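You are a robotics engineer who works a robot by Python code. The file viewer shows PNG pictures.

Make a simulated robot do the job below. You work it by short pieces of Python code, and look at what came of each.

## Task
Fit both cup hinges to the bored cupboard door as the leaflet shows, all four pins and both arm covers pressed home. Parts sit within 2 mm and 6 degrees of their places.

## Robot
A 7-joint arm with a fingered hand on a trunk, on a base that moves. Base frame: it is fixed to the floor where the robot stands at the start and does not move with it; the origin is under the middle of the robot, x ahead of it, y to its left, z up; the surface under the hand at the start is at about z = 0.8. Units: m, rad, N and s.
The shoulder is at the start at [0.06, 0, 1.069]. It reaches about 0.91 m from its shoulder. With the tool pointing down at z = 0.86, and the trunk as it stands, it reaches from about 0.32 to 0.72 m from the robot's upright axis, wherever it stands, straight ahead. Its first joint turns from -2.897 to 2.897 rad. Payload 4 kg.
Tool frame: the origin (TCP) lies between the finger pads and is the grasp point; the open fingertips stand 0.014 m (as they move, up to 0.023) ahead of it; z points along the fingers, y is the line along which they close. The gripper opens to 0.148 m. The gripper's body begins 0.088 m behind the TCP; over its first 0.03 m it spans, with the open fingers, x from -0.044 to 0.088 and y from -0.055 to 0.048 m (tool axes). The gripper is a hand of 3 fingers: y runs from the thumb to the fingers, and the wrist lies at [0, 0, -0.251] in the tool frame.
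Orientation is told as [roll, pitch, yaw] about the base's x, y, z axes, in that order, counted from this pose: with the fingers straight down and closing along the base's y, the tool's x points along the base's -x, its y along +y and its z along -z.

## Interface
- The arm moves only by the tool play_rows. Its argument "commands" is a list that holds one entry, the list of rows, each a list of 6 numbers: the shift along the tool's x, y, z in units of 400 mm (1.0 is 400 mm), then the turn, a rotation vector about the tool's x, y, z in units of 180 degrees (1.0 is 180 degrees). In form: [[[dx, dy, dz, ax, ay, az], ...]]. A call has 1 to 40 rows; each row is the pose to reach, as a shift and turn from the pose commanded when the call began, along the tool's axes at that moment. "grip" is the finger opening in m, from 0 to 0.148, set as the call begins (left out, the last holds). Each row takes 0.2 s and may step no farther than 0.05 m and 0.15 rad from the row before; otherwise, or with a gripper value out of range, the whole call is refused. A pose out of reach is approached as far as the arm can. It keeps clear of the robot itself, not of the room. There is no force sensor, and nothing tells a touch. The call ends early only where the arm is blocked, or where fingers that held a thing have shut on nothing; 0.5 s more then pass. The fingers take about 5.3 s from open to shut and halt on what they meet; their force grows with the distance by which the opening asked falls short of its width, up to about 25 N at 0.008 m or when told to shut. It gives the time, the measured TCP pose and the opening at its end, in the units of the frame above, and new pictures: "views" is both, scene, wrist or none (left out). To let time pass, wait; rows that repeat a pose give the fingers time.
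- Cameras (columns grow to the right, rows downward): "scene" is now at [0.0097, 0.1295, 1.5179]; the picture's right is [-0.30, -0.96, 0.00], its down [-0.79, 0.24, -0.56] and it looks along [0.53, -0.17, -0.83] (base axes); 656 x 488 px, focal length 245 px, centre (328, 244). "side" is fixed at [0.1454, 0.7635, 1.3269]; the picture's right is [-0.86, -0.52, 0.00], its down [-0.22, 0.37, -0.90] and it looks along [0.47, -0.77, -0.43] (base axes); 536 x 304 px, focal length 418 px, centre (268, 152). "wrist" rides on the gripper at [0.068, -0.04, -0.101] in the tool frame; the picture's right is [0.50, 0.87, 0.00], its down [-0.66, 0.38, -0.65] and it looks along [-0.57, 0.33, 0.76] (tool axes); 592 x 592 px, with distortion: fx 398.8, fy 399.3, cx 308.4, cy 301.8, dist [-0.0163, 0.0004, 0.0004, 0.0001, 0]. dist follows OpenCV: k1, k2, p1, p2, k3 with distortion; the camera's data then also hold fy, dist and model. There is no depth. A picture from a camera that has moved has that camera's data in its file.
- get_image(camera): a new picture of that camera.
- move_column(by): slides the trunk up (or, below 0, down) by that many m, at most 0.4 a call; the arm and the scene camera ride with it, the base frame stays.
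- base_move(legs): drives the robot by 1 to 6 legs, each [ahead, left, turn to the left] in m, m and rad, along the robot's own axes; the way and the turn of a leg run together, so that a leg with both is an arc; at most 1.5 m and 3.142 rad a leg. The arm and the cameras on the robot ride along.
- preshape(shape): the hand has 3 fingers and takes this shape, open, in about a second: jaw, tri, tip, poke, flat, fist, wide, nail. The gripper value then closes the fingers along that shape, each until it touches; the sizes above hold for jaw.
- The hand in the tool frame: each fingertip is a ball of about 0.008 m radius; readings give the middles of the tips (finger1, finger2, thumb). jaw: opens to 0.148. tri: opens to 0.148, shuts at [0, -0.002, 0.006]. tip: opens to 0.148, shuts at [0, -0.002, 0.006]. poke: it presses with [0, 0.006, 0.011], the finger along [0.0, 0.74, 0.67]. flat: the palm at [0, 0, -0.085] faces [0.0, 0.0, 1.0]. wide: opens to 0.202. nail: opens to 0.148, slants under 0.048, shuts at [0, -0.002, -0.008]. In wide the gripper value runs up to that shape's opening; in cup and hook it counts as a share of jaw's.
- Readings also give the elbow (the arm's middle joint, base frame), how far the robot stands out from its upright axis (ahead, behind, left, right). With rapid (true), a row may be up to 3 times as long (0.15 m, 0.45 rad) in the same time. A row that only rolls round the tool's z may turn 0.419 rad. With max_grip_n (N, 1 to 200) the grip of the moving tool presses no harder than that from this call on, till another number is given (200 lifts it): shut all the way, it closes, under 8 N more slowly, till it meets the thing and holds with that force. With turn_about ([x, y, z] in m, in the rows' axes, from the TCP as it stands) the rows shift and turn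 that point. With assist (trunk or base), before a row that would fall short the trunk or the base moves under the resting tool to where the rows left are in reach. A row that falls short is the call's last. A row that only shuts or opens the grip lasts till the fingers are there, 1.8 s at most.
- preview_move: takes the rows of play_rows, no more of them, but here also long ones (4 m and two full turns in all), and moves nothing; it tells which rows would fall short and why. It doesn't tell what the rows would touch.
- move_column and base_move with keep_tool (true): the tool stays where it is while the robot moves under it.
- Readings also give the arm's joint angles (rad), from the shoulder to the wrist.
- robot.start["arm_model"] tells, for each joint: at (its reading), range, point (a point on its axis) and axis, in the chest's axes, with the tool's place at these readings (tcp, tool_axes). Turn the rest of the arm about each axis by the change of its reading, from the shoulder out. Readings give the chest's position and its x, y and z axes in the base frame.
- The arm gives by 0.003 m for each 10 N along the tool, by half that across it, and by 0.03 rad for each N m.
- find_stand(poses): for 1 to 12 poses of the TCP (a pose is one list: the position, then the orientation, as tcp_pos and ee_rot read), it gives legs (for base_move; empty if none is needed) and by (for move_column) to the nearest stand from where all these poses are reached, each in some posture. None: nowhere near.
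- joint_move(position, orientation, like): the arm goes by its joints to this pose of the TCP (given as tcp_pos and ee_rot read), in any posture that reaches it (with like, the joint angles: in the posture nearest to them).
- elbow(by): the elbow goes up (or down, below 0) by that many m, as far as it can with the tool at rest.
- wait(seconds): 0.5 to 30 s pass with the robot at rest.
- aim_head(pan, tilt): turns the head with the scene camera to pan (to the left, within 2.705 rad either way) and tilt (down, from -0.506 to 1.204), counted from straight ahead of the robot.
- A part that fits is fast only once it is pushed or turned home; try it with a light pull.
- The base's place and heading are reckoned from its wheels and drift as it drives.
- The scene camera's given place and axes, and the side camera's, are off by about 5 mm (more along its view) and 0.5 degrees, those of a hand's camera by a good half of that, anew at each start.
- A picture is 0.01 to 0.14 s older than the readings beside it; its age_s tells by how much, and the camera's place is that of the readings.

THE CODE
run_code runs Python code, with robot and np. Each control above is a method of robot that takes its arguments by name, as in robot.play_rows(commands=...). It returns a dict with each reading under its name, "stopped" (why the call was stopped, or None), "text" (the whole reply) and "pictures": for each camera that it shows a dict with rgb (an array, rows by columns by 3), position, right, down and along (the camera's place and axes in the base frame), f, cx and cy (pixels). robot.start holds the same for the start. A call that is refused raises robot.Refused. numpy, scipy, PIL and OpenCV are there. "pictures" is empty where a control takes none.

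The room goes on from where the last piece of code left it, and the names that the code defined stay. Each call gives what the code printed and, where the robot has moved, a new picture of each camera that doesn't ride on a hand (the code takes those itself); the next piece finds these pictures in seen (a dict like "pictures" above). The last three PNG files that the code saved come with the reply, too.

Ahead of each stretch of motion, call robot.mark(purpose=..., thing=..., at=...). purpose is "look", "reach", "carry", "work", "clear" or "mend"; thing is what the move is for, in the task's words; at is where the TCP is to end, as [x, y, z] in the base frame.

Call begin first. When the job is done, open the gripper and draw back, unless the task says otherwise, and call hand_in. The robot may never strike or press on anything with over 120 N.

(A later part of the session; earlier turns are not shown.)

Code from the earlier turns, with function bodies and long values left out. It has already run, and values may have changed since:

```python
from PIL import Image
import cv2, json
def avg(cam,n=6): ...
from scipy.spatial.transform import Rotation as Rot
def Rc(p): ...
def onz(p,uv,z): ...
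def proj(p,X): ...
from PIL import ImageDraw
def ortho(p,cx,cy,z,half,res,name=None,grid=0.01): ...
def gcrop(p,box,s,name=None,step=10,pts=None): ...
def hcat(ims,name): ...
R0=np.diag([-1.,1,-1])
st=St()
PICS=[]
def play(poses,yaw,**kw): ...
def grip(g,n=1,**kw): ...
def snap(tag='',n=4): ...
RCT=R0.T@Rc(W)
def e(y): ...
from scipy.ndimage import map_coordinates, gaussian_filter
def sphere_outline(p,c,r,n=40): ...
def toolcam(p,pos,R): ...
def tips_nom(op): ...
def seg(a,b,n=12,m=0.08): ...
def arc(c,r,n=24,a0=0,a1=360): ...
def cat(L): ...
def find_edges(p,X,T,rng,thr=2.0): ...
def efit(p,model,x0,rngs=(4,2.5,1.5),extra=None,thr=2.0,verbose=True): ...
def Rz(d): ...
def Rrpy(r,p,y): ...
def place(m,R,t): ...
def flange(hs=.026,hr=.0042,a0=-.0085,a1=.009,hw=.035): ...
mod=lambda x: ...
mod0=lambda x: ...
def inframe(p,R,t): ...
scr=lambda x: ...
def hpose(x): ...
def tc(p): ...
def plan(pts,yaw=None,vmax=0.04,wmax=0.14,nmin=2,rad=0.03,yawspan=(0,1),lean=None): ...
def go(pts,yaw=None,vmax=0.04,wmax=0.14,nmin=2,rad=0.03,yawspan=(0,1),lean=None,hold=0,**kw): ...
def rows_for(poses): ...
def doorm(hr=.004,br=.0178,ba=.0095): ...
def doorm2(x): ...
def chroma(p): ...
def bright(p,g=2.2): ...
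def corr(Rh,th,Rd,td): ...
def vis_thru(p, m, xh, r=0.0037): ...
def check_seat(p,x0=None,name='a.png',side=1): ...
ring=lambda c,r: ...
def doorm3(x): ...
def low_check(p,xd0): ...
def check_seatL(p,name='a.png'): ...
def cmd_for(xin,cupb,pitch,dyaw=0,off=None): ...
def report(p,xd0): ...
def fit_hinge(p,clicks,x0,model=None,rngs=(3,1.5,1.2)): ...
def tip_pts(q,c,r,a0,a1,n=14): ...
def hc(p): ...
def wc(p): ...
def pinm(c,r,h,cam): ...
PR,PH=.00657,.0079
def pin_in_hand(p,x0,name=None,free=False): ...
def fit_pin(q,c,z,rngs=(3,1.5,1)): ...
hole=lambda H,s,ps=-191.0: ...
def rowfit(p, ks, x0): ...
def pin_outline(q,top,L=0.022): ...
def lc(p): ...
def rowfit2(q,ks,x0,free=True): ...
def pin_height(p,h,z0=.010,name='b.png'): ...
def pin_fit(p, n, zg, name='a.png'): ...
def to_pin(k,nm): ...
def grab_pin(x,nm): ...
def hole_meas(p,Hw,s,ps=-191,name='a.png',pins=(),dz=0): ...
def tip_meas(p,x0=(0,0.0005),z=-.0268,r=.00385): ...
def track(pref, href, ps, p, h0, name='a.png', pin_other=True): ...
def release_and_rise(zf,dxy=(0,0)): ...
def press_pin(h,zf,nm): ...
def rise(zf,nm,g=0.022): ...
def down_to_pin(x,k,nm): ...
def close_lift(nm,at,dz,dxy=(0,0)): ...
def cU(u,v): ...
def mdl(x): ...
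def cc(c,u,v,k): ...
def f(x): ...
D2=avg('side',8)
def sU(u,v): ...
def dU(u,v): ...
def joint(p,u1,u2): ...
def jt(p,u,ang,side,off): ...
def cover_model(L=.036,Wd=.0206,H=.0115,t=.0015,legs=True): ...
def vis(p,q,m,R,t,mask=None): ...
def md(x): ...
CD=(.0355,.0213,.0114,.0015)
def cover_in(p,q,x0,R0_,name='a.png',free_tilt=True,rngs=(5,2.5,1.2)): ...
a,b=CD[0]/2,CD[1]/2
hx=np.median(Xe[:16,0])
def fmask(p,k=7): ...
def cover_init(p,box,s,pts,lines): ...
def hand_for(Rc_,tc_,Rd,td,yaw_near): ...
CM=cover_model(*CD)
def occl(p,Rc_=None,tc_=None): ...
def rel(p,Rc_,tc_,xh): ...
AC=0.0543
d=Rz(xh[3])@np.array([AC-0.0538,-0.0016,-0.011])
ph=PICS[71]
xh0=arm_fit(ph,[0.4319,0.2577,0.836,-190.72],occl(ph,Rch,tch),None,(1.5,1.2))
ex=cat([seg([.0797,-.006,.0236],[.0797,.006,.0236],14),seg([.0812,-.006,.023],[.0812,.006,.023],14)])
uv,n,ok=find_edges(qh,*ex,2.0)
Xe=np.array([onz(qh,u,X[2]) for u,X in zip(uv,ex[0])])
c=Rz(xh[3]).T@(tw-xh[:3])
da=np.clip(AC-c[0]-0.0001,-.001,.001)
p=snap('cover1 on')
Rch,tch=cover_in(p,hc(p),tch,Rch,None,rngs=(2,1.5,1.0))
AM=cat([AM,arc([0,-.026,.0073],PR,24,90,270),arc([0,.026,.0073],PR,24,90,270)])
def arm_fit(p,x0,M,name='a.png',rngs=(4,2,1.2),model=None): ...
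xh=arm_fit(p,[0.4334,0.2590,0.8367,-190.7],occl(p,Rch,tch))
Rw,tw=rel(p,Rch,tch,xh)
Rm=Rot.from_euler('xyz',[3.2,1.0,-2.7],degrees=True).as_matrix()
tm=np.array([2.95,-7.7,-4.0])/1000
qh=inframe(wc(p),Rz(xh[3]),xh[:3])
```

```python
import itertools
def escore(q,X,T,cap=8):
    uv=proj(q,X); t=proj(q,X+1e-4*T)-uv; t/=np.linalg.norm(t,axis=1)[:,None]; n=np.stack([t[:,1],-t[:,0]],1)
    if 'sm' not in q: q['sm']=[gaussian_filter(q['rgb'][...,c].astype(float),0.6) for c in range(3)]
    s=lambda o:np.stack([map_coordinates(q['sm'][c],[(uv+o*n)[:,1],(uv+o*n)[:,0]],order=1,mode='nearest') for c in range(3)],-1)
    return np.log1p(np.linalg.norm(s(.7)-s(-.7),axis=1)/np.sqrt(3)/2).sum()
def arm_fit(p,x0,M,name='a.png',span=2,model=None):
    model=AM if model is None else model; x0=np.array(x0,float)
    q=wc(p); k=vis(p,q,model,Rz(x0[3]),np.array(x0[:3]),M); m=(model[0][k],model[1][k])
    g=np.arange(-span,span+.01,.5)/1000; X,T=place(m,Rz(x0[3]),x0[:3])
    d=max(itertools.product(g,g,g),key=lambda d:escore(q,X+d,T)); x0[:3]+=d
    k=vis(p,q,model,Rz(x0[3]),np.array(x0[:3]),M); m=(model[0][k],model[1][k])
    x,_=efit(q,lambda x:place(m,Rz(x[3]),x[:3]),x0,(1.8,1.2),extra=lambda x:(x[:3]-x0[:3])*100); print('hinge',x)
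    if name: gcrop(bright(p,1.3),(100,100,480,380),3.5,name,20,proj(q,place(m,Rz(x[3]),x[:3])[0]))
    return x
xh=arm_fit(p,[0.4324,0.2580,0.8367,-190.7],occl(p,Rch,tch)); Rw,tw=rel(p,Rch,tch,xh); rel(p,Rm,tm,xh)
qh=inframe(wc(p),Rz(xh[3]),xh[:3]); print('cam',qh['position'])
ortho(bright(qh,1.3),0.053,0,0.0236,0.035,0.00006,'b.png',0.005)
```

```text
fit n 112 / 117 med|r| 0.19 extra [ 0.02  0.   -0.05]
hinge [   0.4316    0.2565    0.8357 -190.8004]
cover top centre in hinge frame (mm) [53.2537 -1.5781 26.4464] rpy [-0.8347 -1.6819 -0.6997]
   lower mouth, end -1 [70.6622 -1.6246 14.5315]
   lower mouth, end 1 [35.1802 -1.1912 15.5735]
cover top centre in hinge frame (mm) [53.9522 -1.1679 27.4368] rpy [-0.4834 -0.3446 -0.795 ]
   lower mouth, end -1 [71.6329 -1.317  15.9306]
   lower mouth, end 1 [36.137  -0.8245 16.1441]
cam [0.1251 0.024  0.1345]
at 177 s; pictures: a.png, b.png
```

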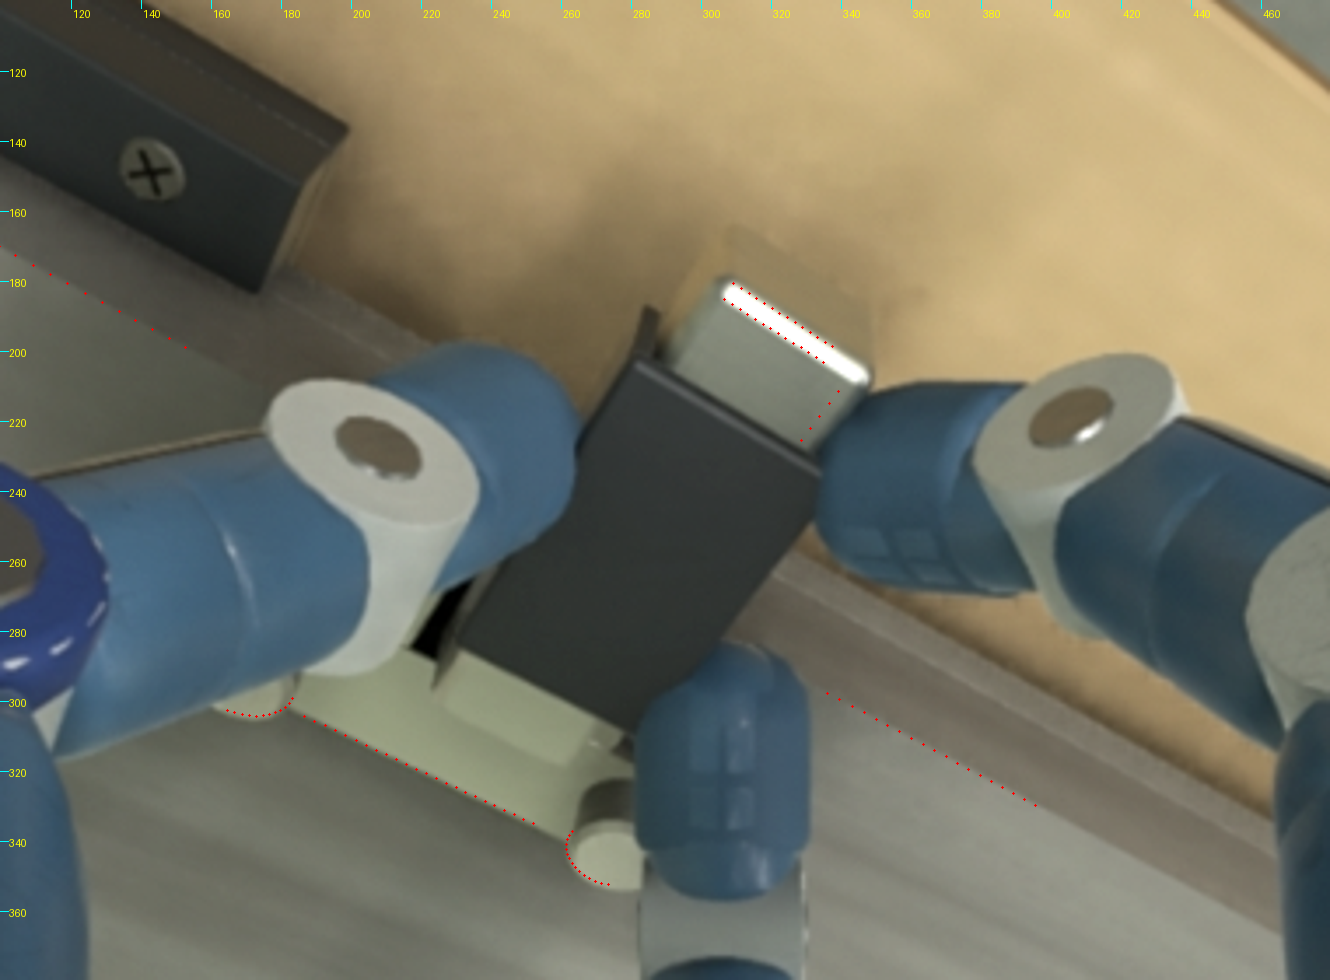

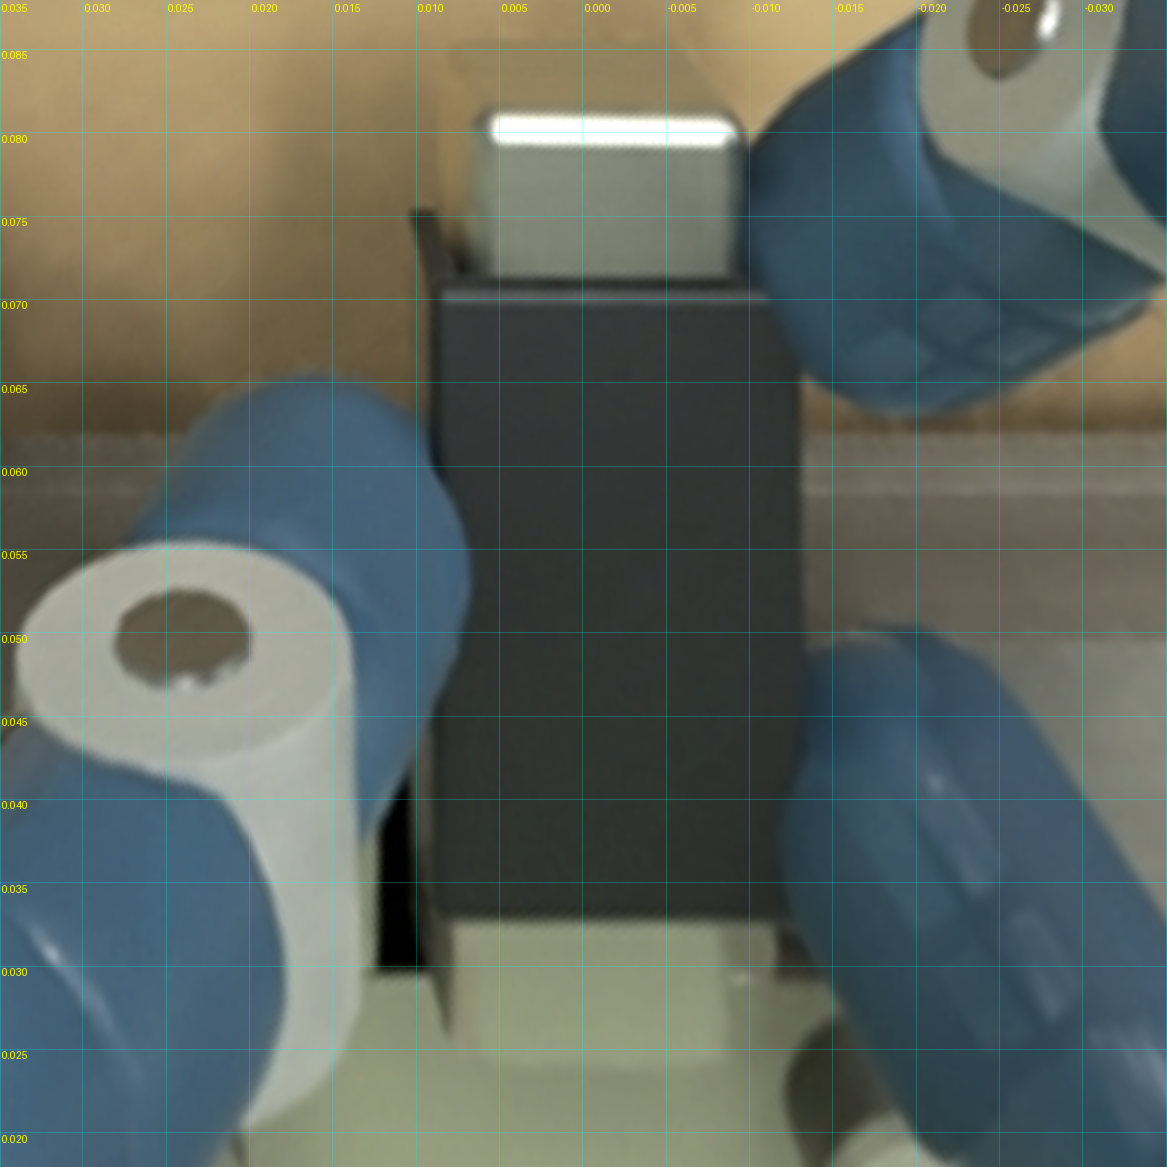

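```python
t=st.p+Rz(xh[3])@[0.0002,0,-0.004]
robot.mark(purpose='work',thing='first arm cover',at=t.tolist())
go([t],vmax=0.002)
def cover_fit(p,R0_,t0,M=None,tiltw=0.3,span=2,model=None):
    model=CM if model is None else model
    q=hc(p); k=vis(p,q,model,R0_,t0,M); m=(model[0][k],model[1][k]); X,T=place(m,R0_,t0)
    g=np.arange(-span,span+.01,.5)/1000; t0=t0+np.array(max(itertools.product(g,g,g),key=lambda d:escore(q,X+d,T)))
    k=vis(p,q,model,R0_,t0,M); m=(model[0][k],model[1][k])
    Rf=lambda x:R0_@Rot.from_euler('xyz',x[3:6],degrees=True).as_matrix()
    x,_=efit(q,lambda x:place(m,Rf(x),x[:3]),[*t0,0,0,0],(1.8,1.2,1.0),extra=lambda x:x[3:5]*tiltw)
    print('cover in hand',x[:3]*1000,'rpy',Rot.from_matrix(Rf(x)).as_euler('xyz',degrees=True)); return Rf(x),x[:3]
CM=cat([cover_model(*CD),seg([hx,-b+.001,0],[hx,b-.001,0],14)])
p=snap('cover1 pushed'); Rch,tch=cover_fit(p,Rm,tm)
xh=arm_fit(p,xh,occl(p,Rch,tch)); Rw,tw=rel(p,Rch,tch,xh)
gcrop(bright(p,1.3),(220,135,365,325),7,'b.png',10,proj(hc(p),place(CM,Rch,tch)[0]))
```

```text
t 177.9 stopped None 
 cmd [0.3769 0.2762 0.8626] -8.45 tcp [0.3759, 0.2758, 0.8655] d(mm) [-1.  -0.4  2.9] rot [-3.84 -1.26 -8.77] open 0.0286 
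 tips [[0.0146, 0.0093, 0.0044], [-0.0161, 0.0086, 0.0041], [-0.0004, -0.0244, 0.0064]] 
 q [-0.588, 0.36, -0.007, 2.229, -0.11, 0.585, -0.745] elbow [0.2064, 0.1839, 1.3708] chest [0.0164, 0.0996, 1.0679]
pic 74 cam in cmd tool [ 0.071  -0.0395 -0.1026] rot [ 0.0061 -0.0005  0.0055]
  fit n 63 / 67 med|r| 0.09 extra [-0.12 -0.04]
cover in hand [ 2.2429 -7.8019 -2.9873] rpy [ 2.8057  0.8683 -2.5984]
  fit n 112 / 112 med|r| 0.175 extra [ 0.02 -0.03 -0.03]
hinge [   0.4323    0.2568    0.8334 -190.7048]
cover top centre in hinge frame (mm) [55.5052 -0.8387 26.7571] rpy [-0.8822 -0.4508 -0.6999]
   lower mouth, end -1 [73.1658 -0.8789 15.2192]
   lower mouth, end 1 [37.6695 -0.4453 15.4985]
at 178 s; pictures: scene, side, a.png, b.png
```

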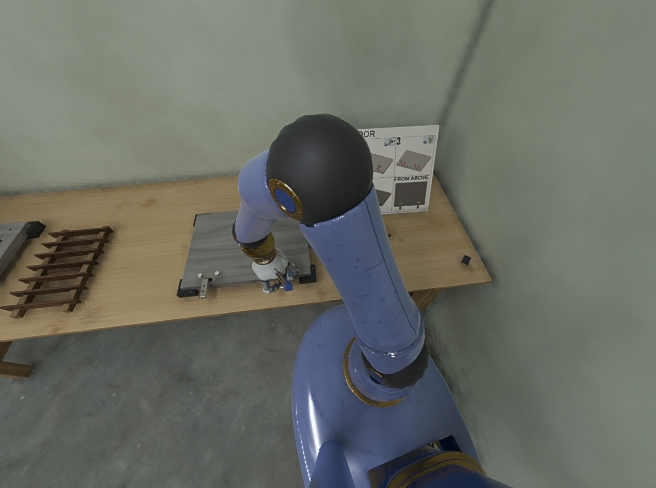

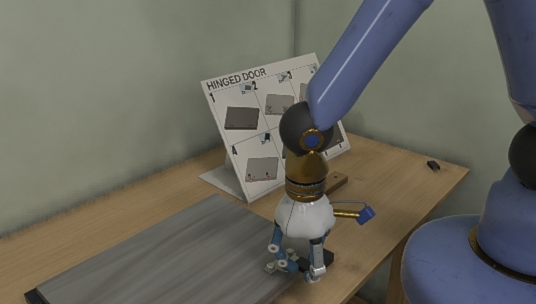

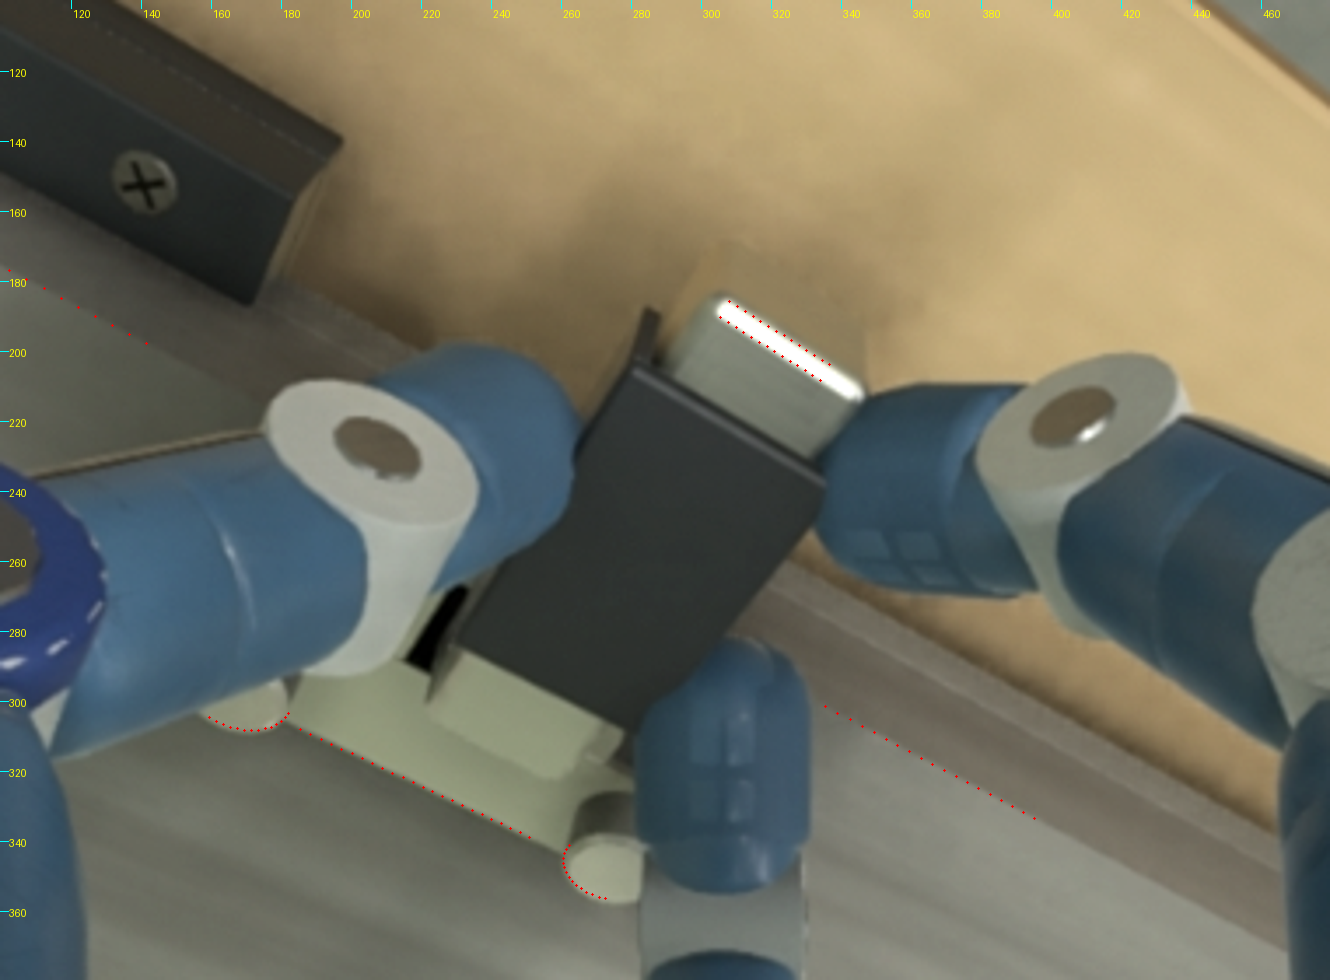

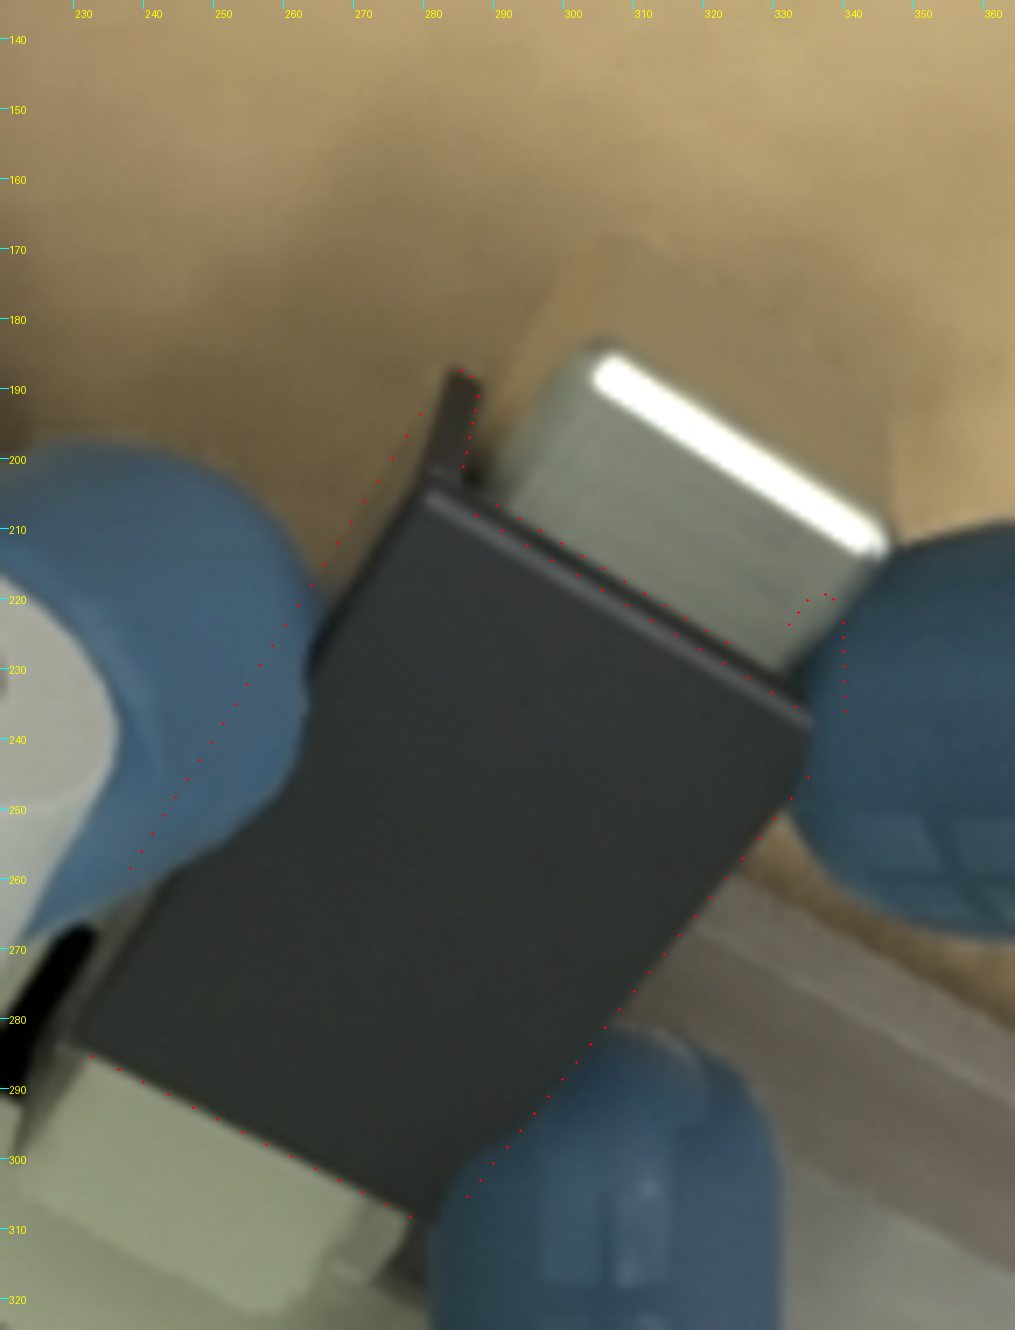

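```python
ctr=tw.copy()
def release_cover(ctr,zt,yaw):
    s0=st.p.copy(); poses=[(s0+[0,0,z],st.R) for z in (.001,.002,.0025,.003)]
    st.p=poses[-1][0]
    ps2,_=plan([[s0[0],s0[1],zt-0.005],[ctr[0],ctr[1],zt]],yaw,vmax=0.008,rad=0.008,lean=[0,0],yawspan=(0.5,1)); st.p=s0
    return play(poses+ps2,yaw,grip=0.040)
release_cover(ctr,0.891,-10.8)
p=snap('cover1 free')
def in_hand(p,Rw,tw):
    RH=Rc(p)@(R0@RCT).T; return RH.T@Rw,RH.T@(tw-p['cp'])
def meas_on(p,xh0,cl,yawrel=-0.6,span=3,tiltw=.3):
    xh0=np.array(xh0,float); Rw=Rz(xh0[3]+180+yawrel); Rc_,tc_=in_hand(p,Rw,xh0[:3]+Rz(xh0[3])@cl)
    xh=arm_fit(p,xh0,occl(p,Rc_,tc_),span=span)
    Rc_,tc_=in_hand(p,Rw,xh[:3]+Rz(xh[3])@cl); Rc_,tc_=cover_fit(p,Rc_,tc_,occl(p),tiltw=tiltw)
    Rw,tw=rel(p,Rc_,tc_,xh); c=proj(hc(p),tc_)[0].astype(int)
    gcrop(bright(p,1.3),(c[0]-70,c[1]-90,c[0]+70,c[1]+80),7,'b.png',10,proj(hc(p),place(CM,Rc_,tc_)[0]))
    return xh,Rw,tw
xh,Rw,tw=meas_on(p,[0.432,0.257,0.8375,-190.7],np.array([.055,0,.0265]))
```

```text
t 180.4 stopped None 
 cmd [0.3779 0.2679 0.891 ] -10.8 tcp [0.3784, 0.2669, 0.8903] d(mm) [ 0.5 -1.  -0.7] rot [ -0.17  -0.23 -11.06] open 0.0396 
 tips [[0.0228, 0.0128, 0.0058], [-0.024, 0.0143, 0.0062], [-0.0001, -0.0286, 0.006]] 
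 q [-0.499, 0.274, 0.017, 2.25, -0.016, 0.618, -0.85] elbow [0.1919, 0.159, 1.3811] chest [0.0168, 0.0998, 1.0678]
pic 75 cam in cmd tool [ 0.07   -0.0414 -0.0997] rot [ 0.0029 -0.004   0.0037]
  fit n 77 / 80 med|r| 0.123 extra [ 0.01 -0.01 -0.04]
hinge [   0.4321    0.2589    0.8366 -190.7241]
  fit n 102 / 108 med|r| 0.039 extra [-0.11 -0.08]
cover in hand [ -0.9125   0.1881 -27.0789] rpy [-0.2158 -0.0259  0.0061]
cover top centre in hinge frame (mm) [55.7224  1.1292 27.3354] rpy [-0.3795 -0.2536 -0.2835]
   lower mouth, end -1 [73.4219  1.1171 15.8572]
   lower mouth, end 1 [37.9227  1.2927 16.0144]
at 180 s; pictures: scene, side, a.png, b.png
```

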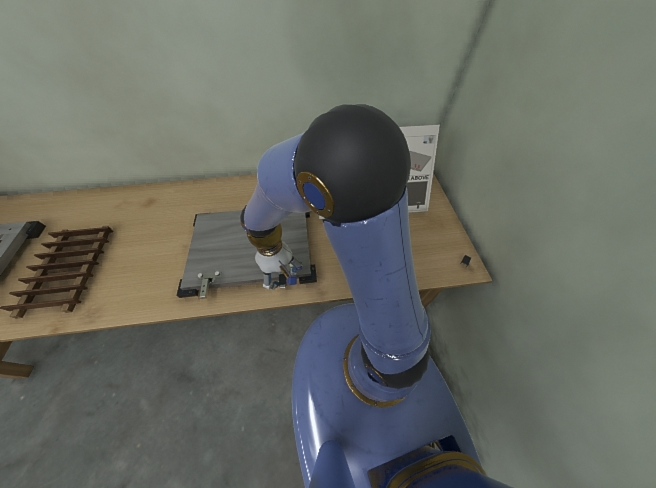

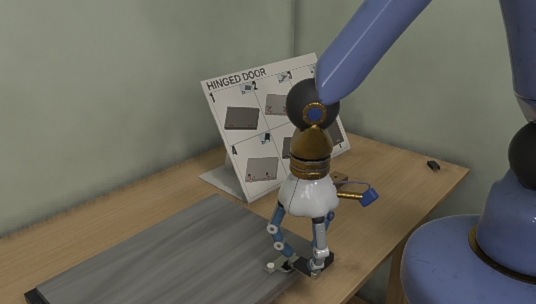

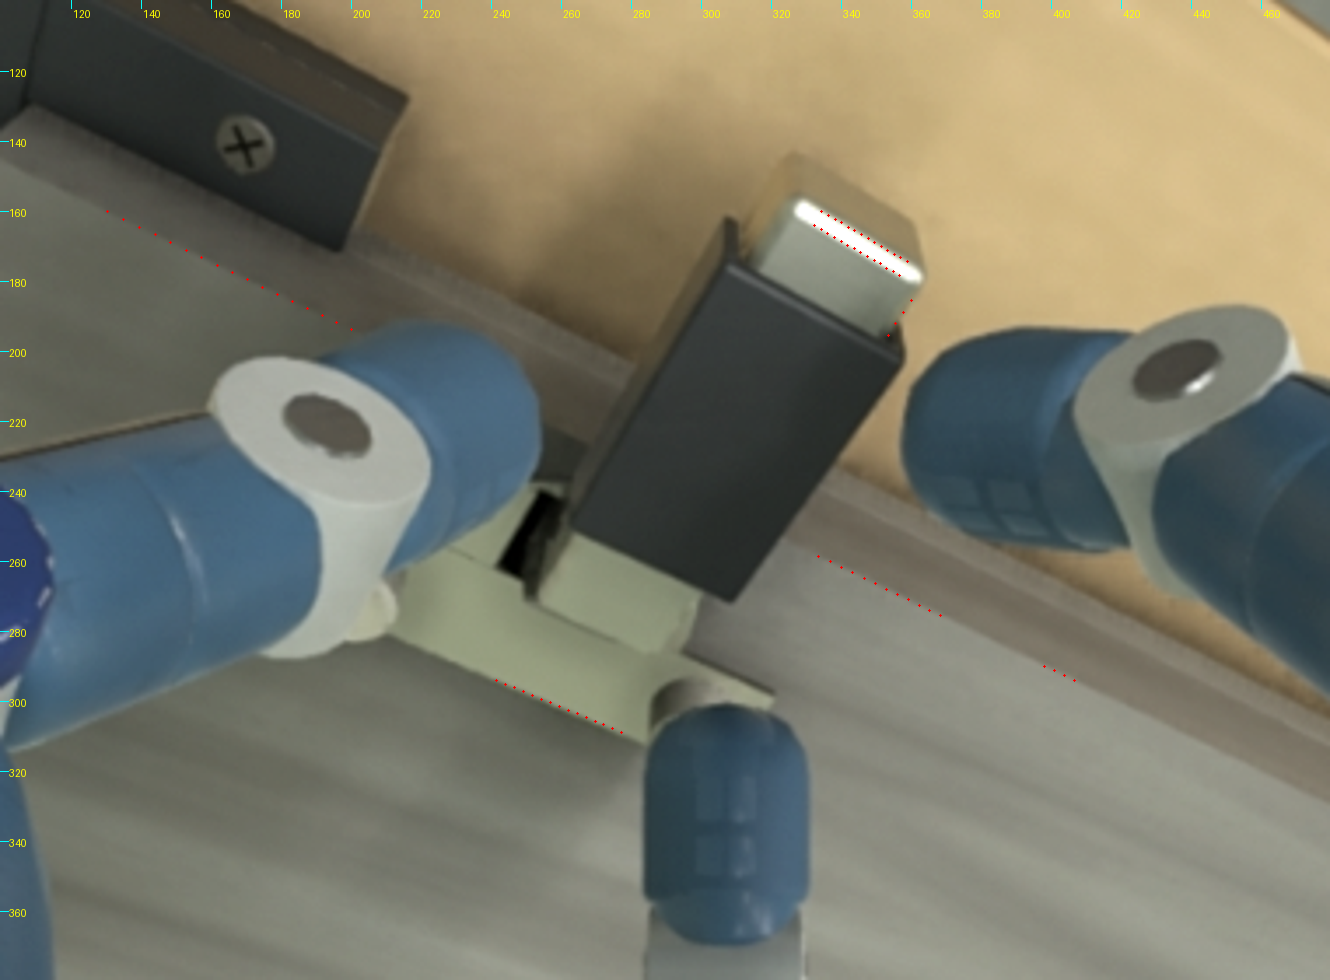

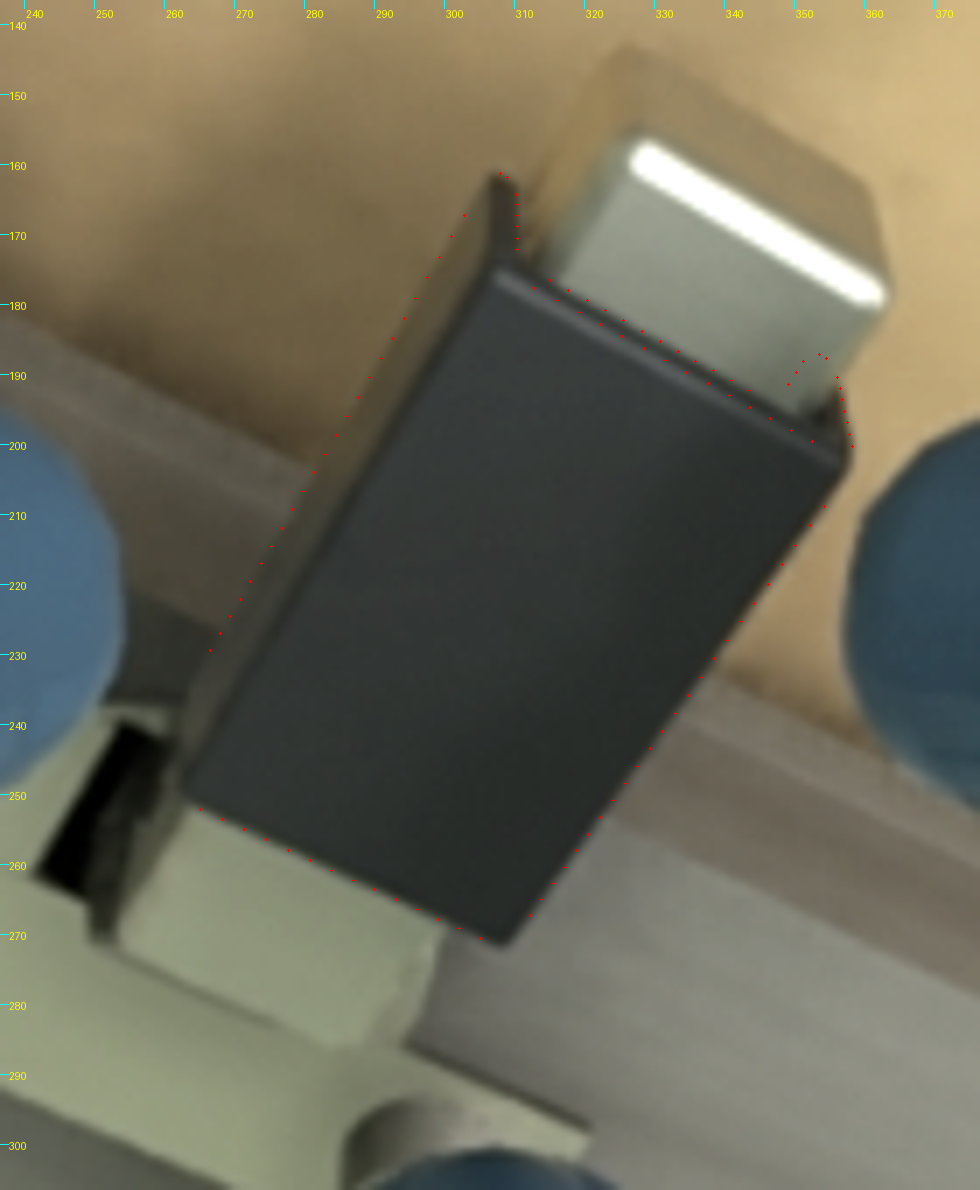

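```python
pfree=p; Dfree=avg('side',12)
top=tw-Rz(xh[3])@[0.0012,0.0003,0]
robot.mark(purpose='work',thing='first arm cover',at=[top[0],top[1],0.8715])
zs=[.891,.891,.8908,.8904,.8898,.889,.8875,.8855,.883,.880,.877,.8745,.8725,.8715]
r=play([(np.array([top[0],top[1],z]),st.R) for z in zs],st.yaw,grip=0.0,max_grip_n=200)
p=snap('cover1 pressed'); Dp=avg('side',12)
gcrop(bright(p,1.3),(0,0,592,592),2,'a.png',40)
hcat([gcrop(bright(Dfree,1.6),(250,230,345,295),8,None,10),gcrop(bright(Dp,1.6),(250,230,345,295),8,None,10)],'b.png')
```

```text
t 184.6 stopped None 
 cmd [0.3784 0.2683 0.8715] -10.8 tcp [0.3801, 0.2678, 0.8777] d(mm) [ 1.7 -0.5  6.2] rot [  0.06  -0.57 -10.94] open 0.0 
 tips [[0.0063, 0.003, 0.005], [-0.0037, 0.0033, 0.0051], [-0.0004, -0.0052, 0.0052]] 
 q [-0.501, 0.307, 0.017, 2.255, -0.023, 0.572, -0.845] elbow [0.2007, 0.1631, 1.3795] chest [0.0179, 0.0987, 1.0686]
pic 76 cam in cmd tool [ 0.0697 -0.0398 -0.1072] rot [-0.0013 -0.0111  0.0027]
at 185 s; pictures: scene, side, a.png, b.png
```

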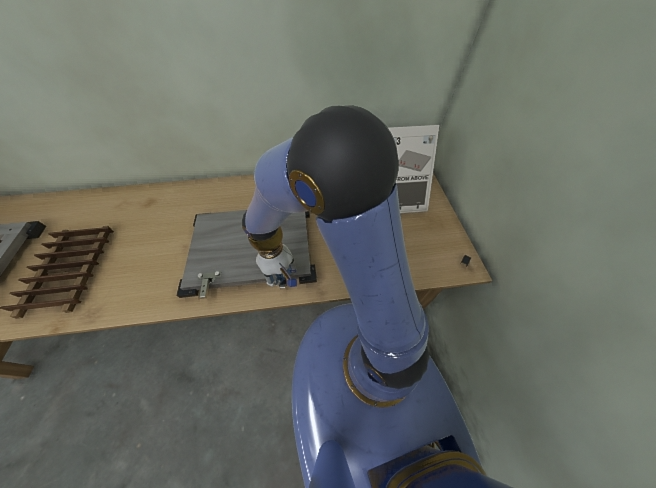

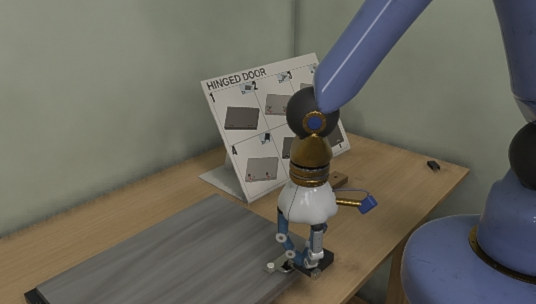

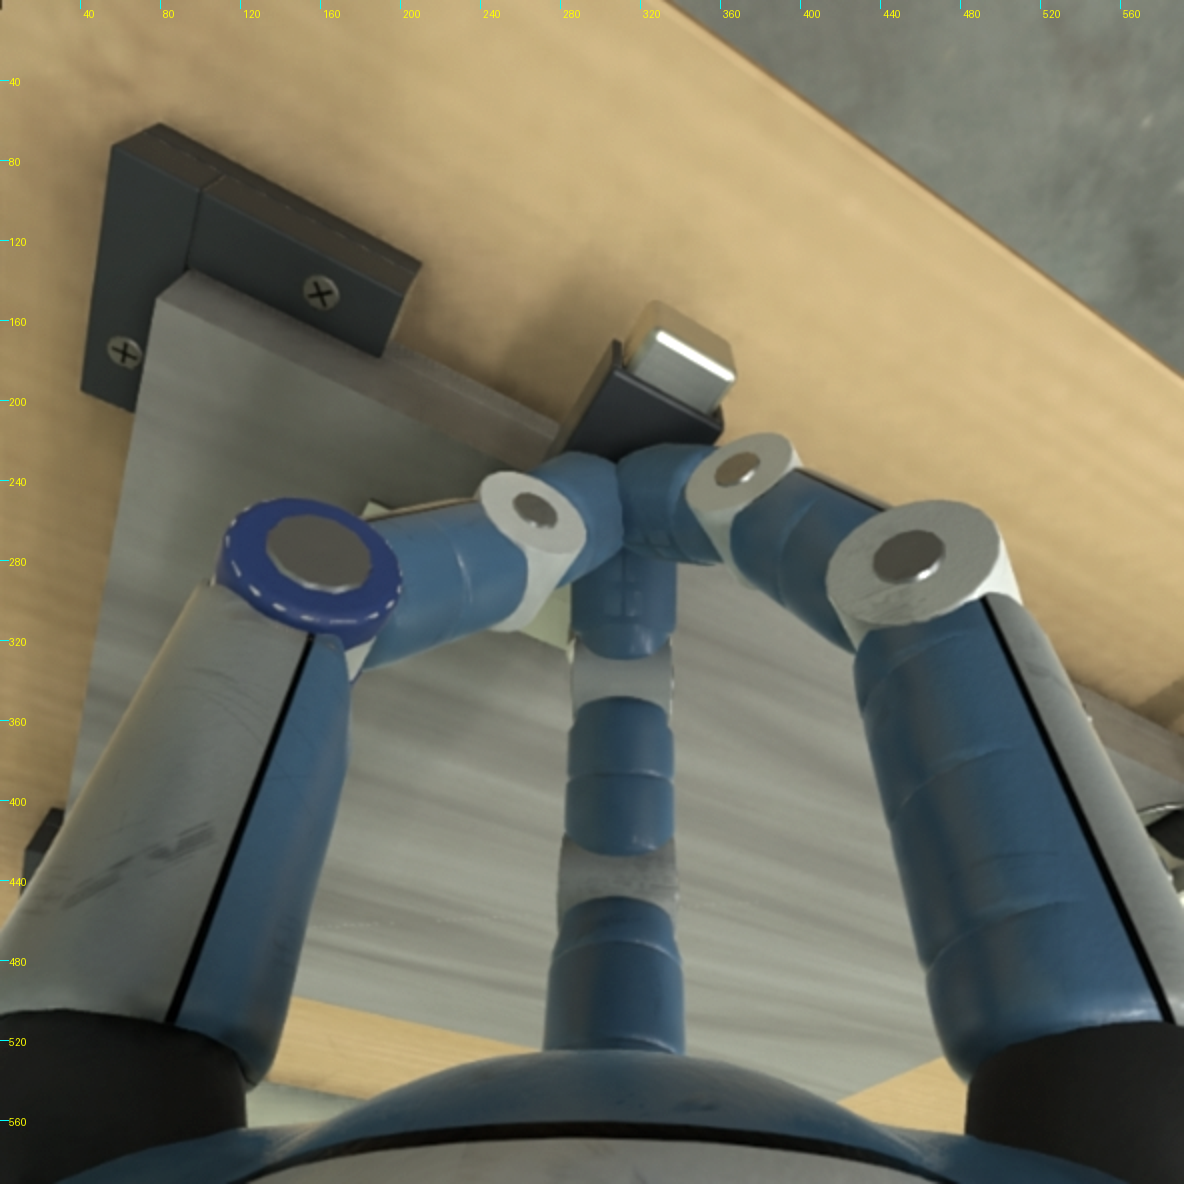

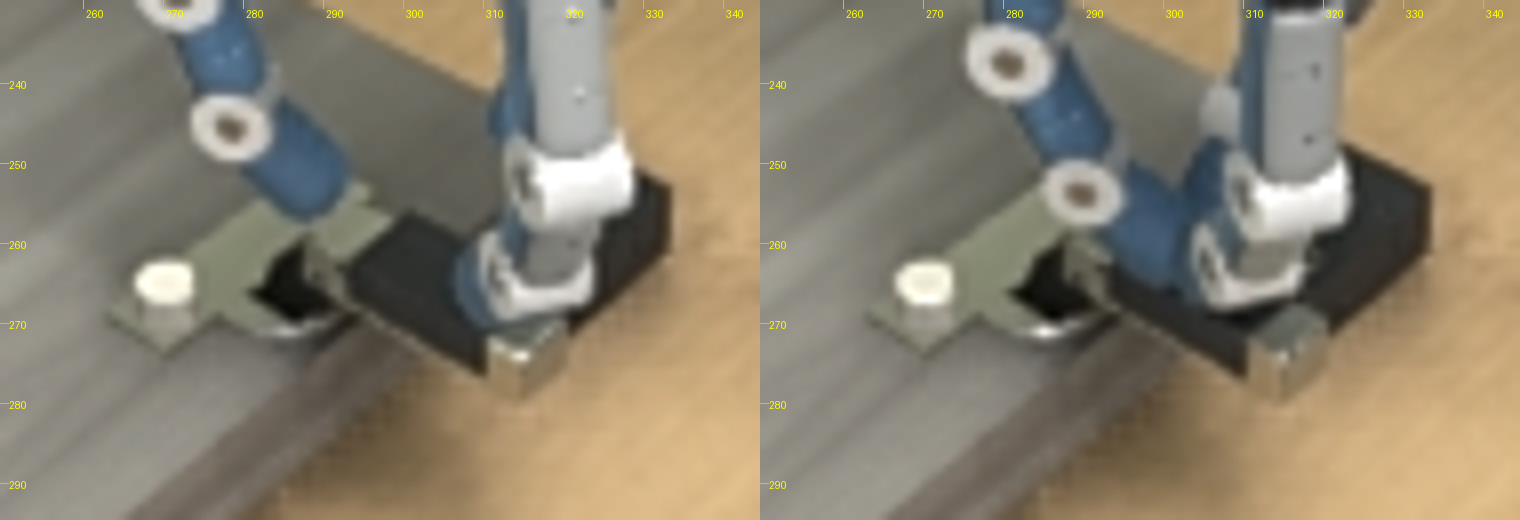

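```python
HS=np.array([0.4255,0.2565,0.8375]); RS=Rz(-191.0)
u=proj(Dfree,HS+RS@[0,-.026,.0073])[0]; print(u)
X=onz(Dfree,(250+165/8-.44,230+283/8-.44),0.8375+.0073); HS=X-RS@[0,-.026,.0073]; print(HS)
SM=cat([arc([0,-.026,.0073],PR,24),seg([-.0091,-.035,0],[.0091,-.035,0],10),seg([.0091,-.035,0],[.0091,-.02,0],8),seg([-.0091,-.012,0],[-.0091,.005,0],10)])
qS=inframe(Dfree,RS,HS); print('side cam in hinge frame',qS['position'])
def vplane(q,bb,a0=.015,a1=.095,z0=-.005,z1=.04,res=.0001):
    A,Z=np.meshgrid(np.arange(a0,a1,res),np.arange(z1,z0,-res)); uv=proj(q,np.stack([A.ravel(),0*A.ravel()+bb,Z.ravel()],1)).astype(np.float32)
    I=cv2.remap(q['rgb'],uv[:,0].reshape(A.shape),uv[:,1].reshape(A.shape),cv2.INTER_CUBIC); return I,A[0],Z[:,0]
ims=[]
for Dx in (D2,Dfree,Dp):
    q=inframe(Dx,RS,HS); I,A,Z=vplane(q,-.0107)
    for lo,hi in ((.05,.069),(.0745,.079)):
        pr=I[:,(A>lo)&(A<hi)].astype(float).mean(1); 
        print(lo,[ (round(Z[k]*1000),int(pr[k].mean())) for k in range(180,360,10)])
    im=Image.fromarray(np.clip(I*1.8,0,255).astype(np.uint8)); d=ImageDraw.Draw(im)
    for z in range(0,40,5): y=(40-z)*10; d.line([(0,y),(15,y)],fill='red'); d.text((17,y-4),str(z),fill='red')
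    for a_ in range(20,95,5): x=(a_-15)*10; d.line([(x,0),(x,12)],fill='red'); d.text((x+2,12),str(a_),fill='red')
    ims.append(im)
W_=Image.new('RGB',(800,1350)); [W_.paste(i,(0,450*k)) for k,i in enumerate(ims)]; W_.save('a.png')
hcat([gcrop(bright(pfree,1.5),(295,135,375,215),9,None,10),gcrop(bright(p,1.5),(295,143,375,223),9,None,10)],'b.png')
```

```text
[271.137  265.5599]
[0.4277 0.256  0.8375]
side cam in hinge frame [ 0.374  -0.4443  0.4894]
0.05 [(22, 65), (21, 66), (20, 67), (19, 67), (18, 67), (17, 67), (16, 68), (15, 68), (14, 66), (13, 62), (12, 60), (11, 59), (10, 59), (9, 59), (8, 60), (7, 61), (6, 61), (5, 62)]
0.0745 [(22, 79), (21, 80), (20, 80), (19, 81), (18, 81), (17, 81), (16, 80), (15, 80), (14, 80), (13, 80), (12, 81), (11, 81), (10, 82), (9, 82), (8, 81), (7, 80), (6, 81), (5, 82)]
0.05 [(22, 29), (21, 29), (20, 28), (19, 27), (18, 26), (17, 28), (16, 36), (15, 49), (14, 62), (13, 68), (12, 67), (11, 64), (10, 62), (9, 61), (8, 61), (7, 62), (6, 62), (5, 63)]
0.0745 [(22, 79), (21, 78), (20, 79), (19, 80), (18, 79), (17, 78), (16, 77), (15, 77), (14, 78), (13, 80), (12, 84), (11, 86), (10, 88), (9, 89), (8, 88), (7, 87), (6, 87), (5, 87)]
0.05 [(22, 28), (21, 28), (20, 28), (19, 26), (18, 25), (17, 26), (16, 32), (15, 44), (14, 58), (13, 65), (12, 67), (11, 65), (10, 63), (9, 62), (8, 63), (7, 63), (6, 64), (5, 64)]
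0.0745 [(22, 76), (21, 76), (20, 76), (19, 77), (18, 77), (17, 76), (16, 75), (15, 74), (14, 75), (13, 78), (12, 82), (11, 85), (10, 87), (9, 88), (8, 87), (7, 86), (6, 86), (5, 87)]
at 185 s; pictures: a.png, b.png
```

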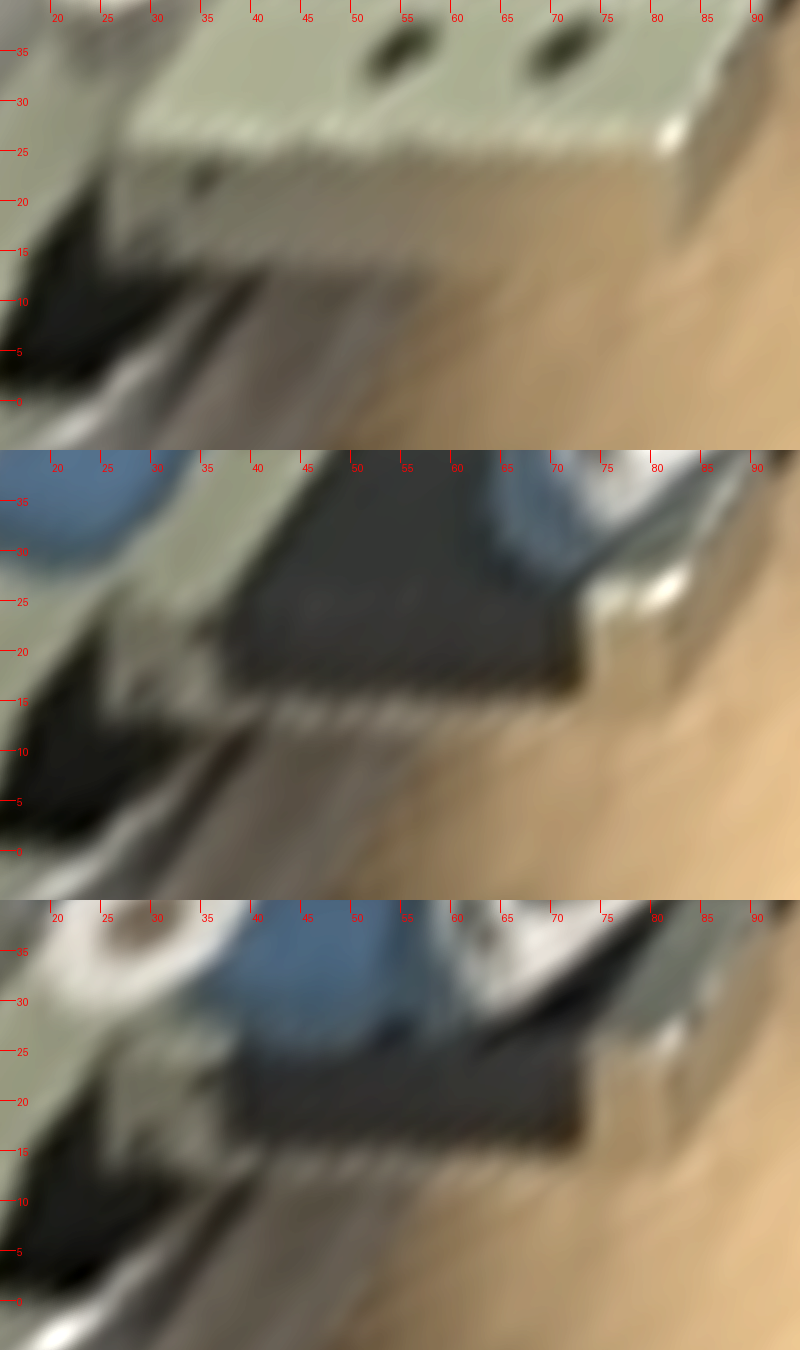

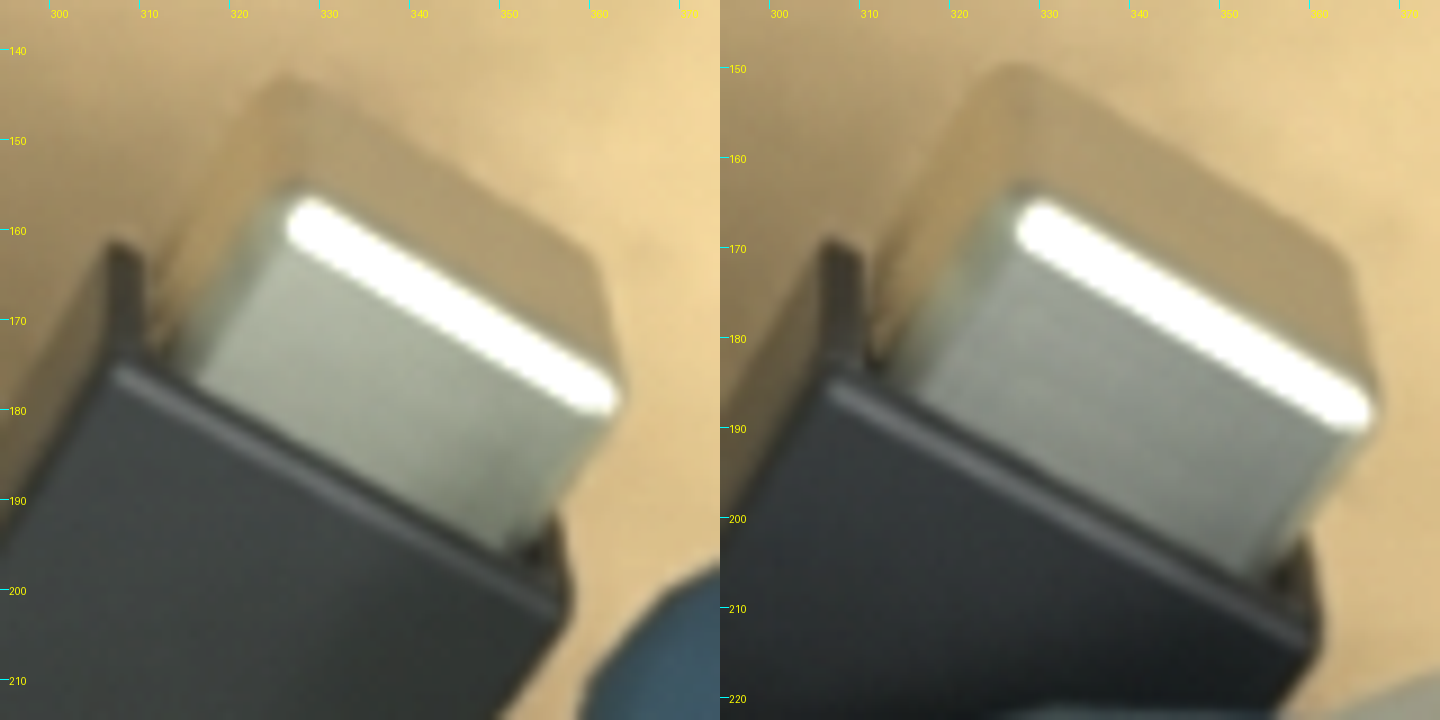

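```python
for i in range(28,35):
    pp=PICS[i]; print(i,pp['tag'],'cmd z %.4f'%pp['cp'][2],'tcp z',pp['r']['tcp_pos'][2],'load %.0f N'%((pp['r']['tcp_pos'][2]-pp['cp'][2])/0.0003),pp['r']['fingertips'])
print(r['text'])
```

```text
28 pin1 started cmd z 0.8612 tcp z 0.861 load -1 N [[0.0112, 0.0064, 0.0045], [-0.0098, 0.0049, 0.0054], [-0.0002, -0.0109, 0.0059]]
29 pin1 pushed cmd z 0.8547 tcp z 0.8557 load 3 N [[0.0112, 0.0064, 0.0045], [-0.0101, 0.0047, 0.0059], [-0.0002, -0.0109, 0.0059]]
30 pin1 pushed2 cmd z 0.8497 tcp z 0.854 load 14 N [[0.0107, 0.0057, 0.003], [-0.0098, 0.0046, 0.0046], [-0.0001, -0.0093, 0.0044]]
31 pin1 free cmd z 0.8677 tcp z 0.8675 load -1 N [[0.0157, 0.009, 0.0067], [-0.0152, 0.0079, 0.0061], [-0.0005, -0.0171, 0.0056]]
32 pin1 pressed cmd z 0.8495 tcp z 0.8601 load 35 N [[0.0043, 0.0027, 0.0049], [-0.0079, 0.0032, 0.008], [0.0006, -0.006, 0.0069]]
33 pin1 pressed2 cmd z 0.8455 tcp z 0.8596 load 47 N [[0.0033, 0.0039, 0.0054], [-0.0077, 0.0021, 0.0059], [0.0004, -0.0044, 0.0064]]
34 pin1 after cmd z 0.8925 tcp z 0.8916 load -3 N [[0.0172, 0.0096, 0.0062], [-0.0162, 0.0094, 0.0062], [0.0003, -0.0193, 0.0064]]
t: 184.6
tcp_pos: [0.3801, 0.2678, 0.8777]
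ee_rot: [0.001, -0.01, -0.191]
opening: 0.0
shape: jaw
fingertips: [[0.0063, 0.003, 0.005], [-0.0037, 0.0033, 0.0051], [-0.0004, -0.0052, 0.0052]]
joint angles: [-0.501, 0.307, 0.017, 2.255, -0.023, 0.572, -0.845]
elbow: [0.2007, 0.1631, 1.3795]
joints allow a turn about the tool's z of: [4.887, -3.142]
trunk travel left (down, up): [-0.504, 0.086]
robot x, y, heading: [0.0166, 0.0989, -0.005]
stands out: [0.416, 0.311, 0.319, 0.301]
chest position: [0.0179, 0.0987, 1.0686]
chest axes: [[1.0, -0.0017, 0.0007], [0.0017, 1.0, 0.0002], [-0.0007, -0.0002, 1.0]]
head pan, tilt: [-0.3, 0.977]
at 185 s; pictures: none, as the robot has not moved
```

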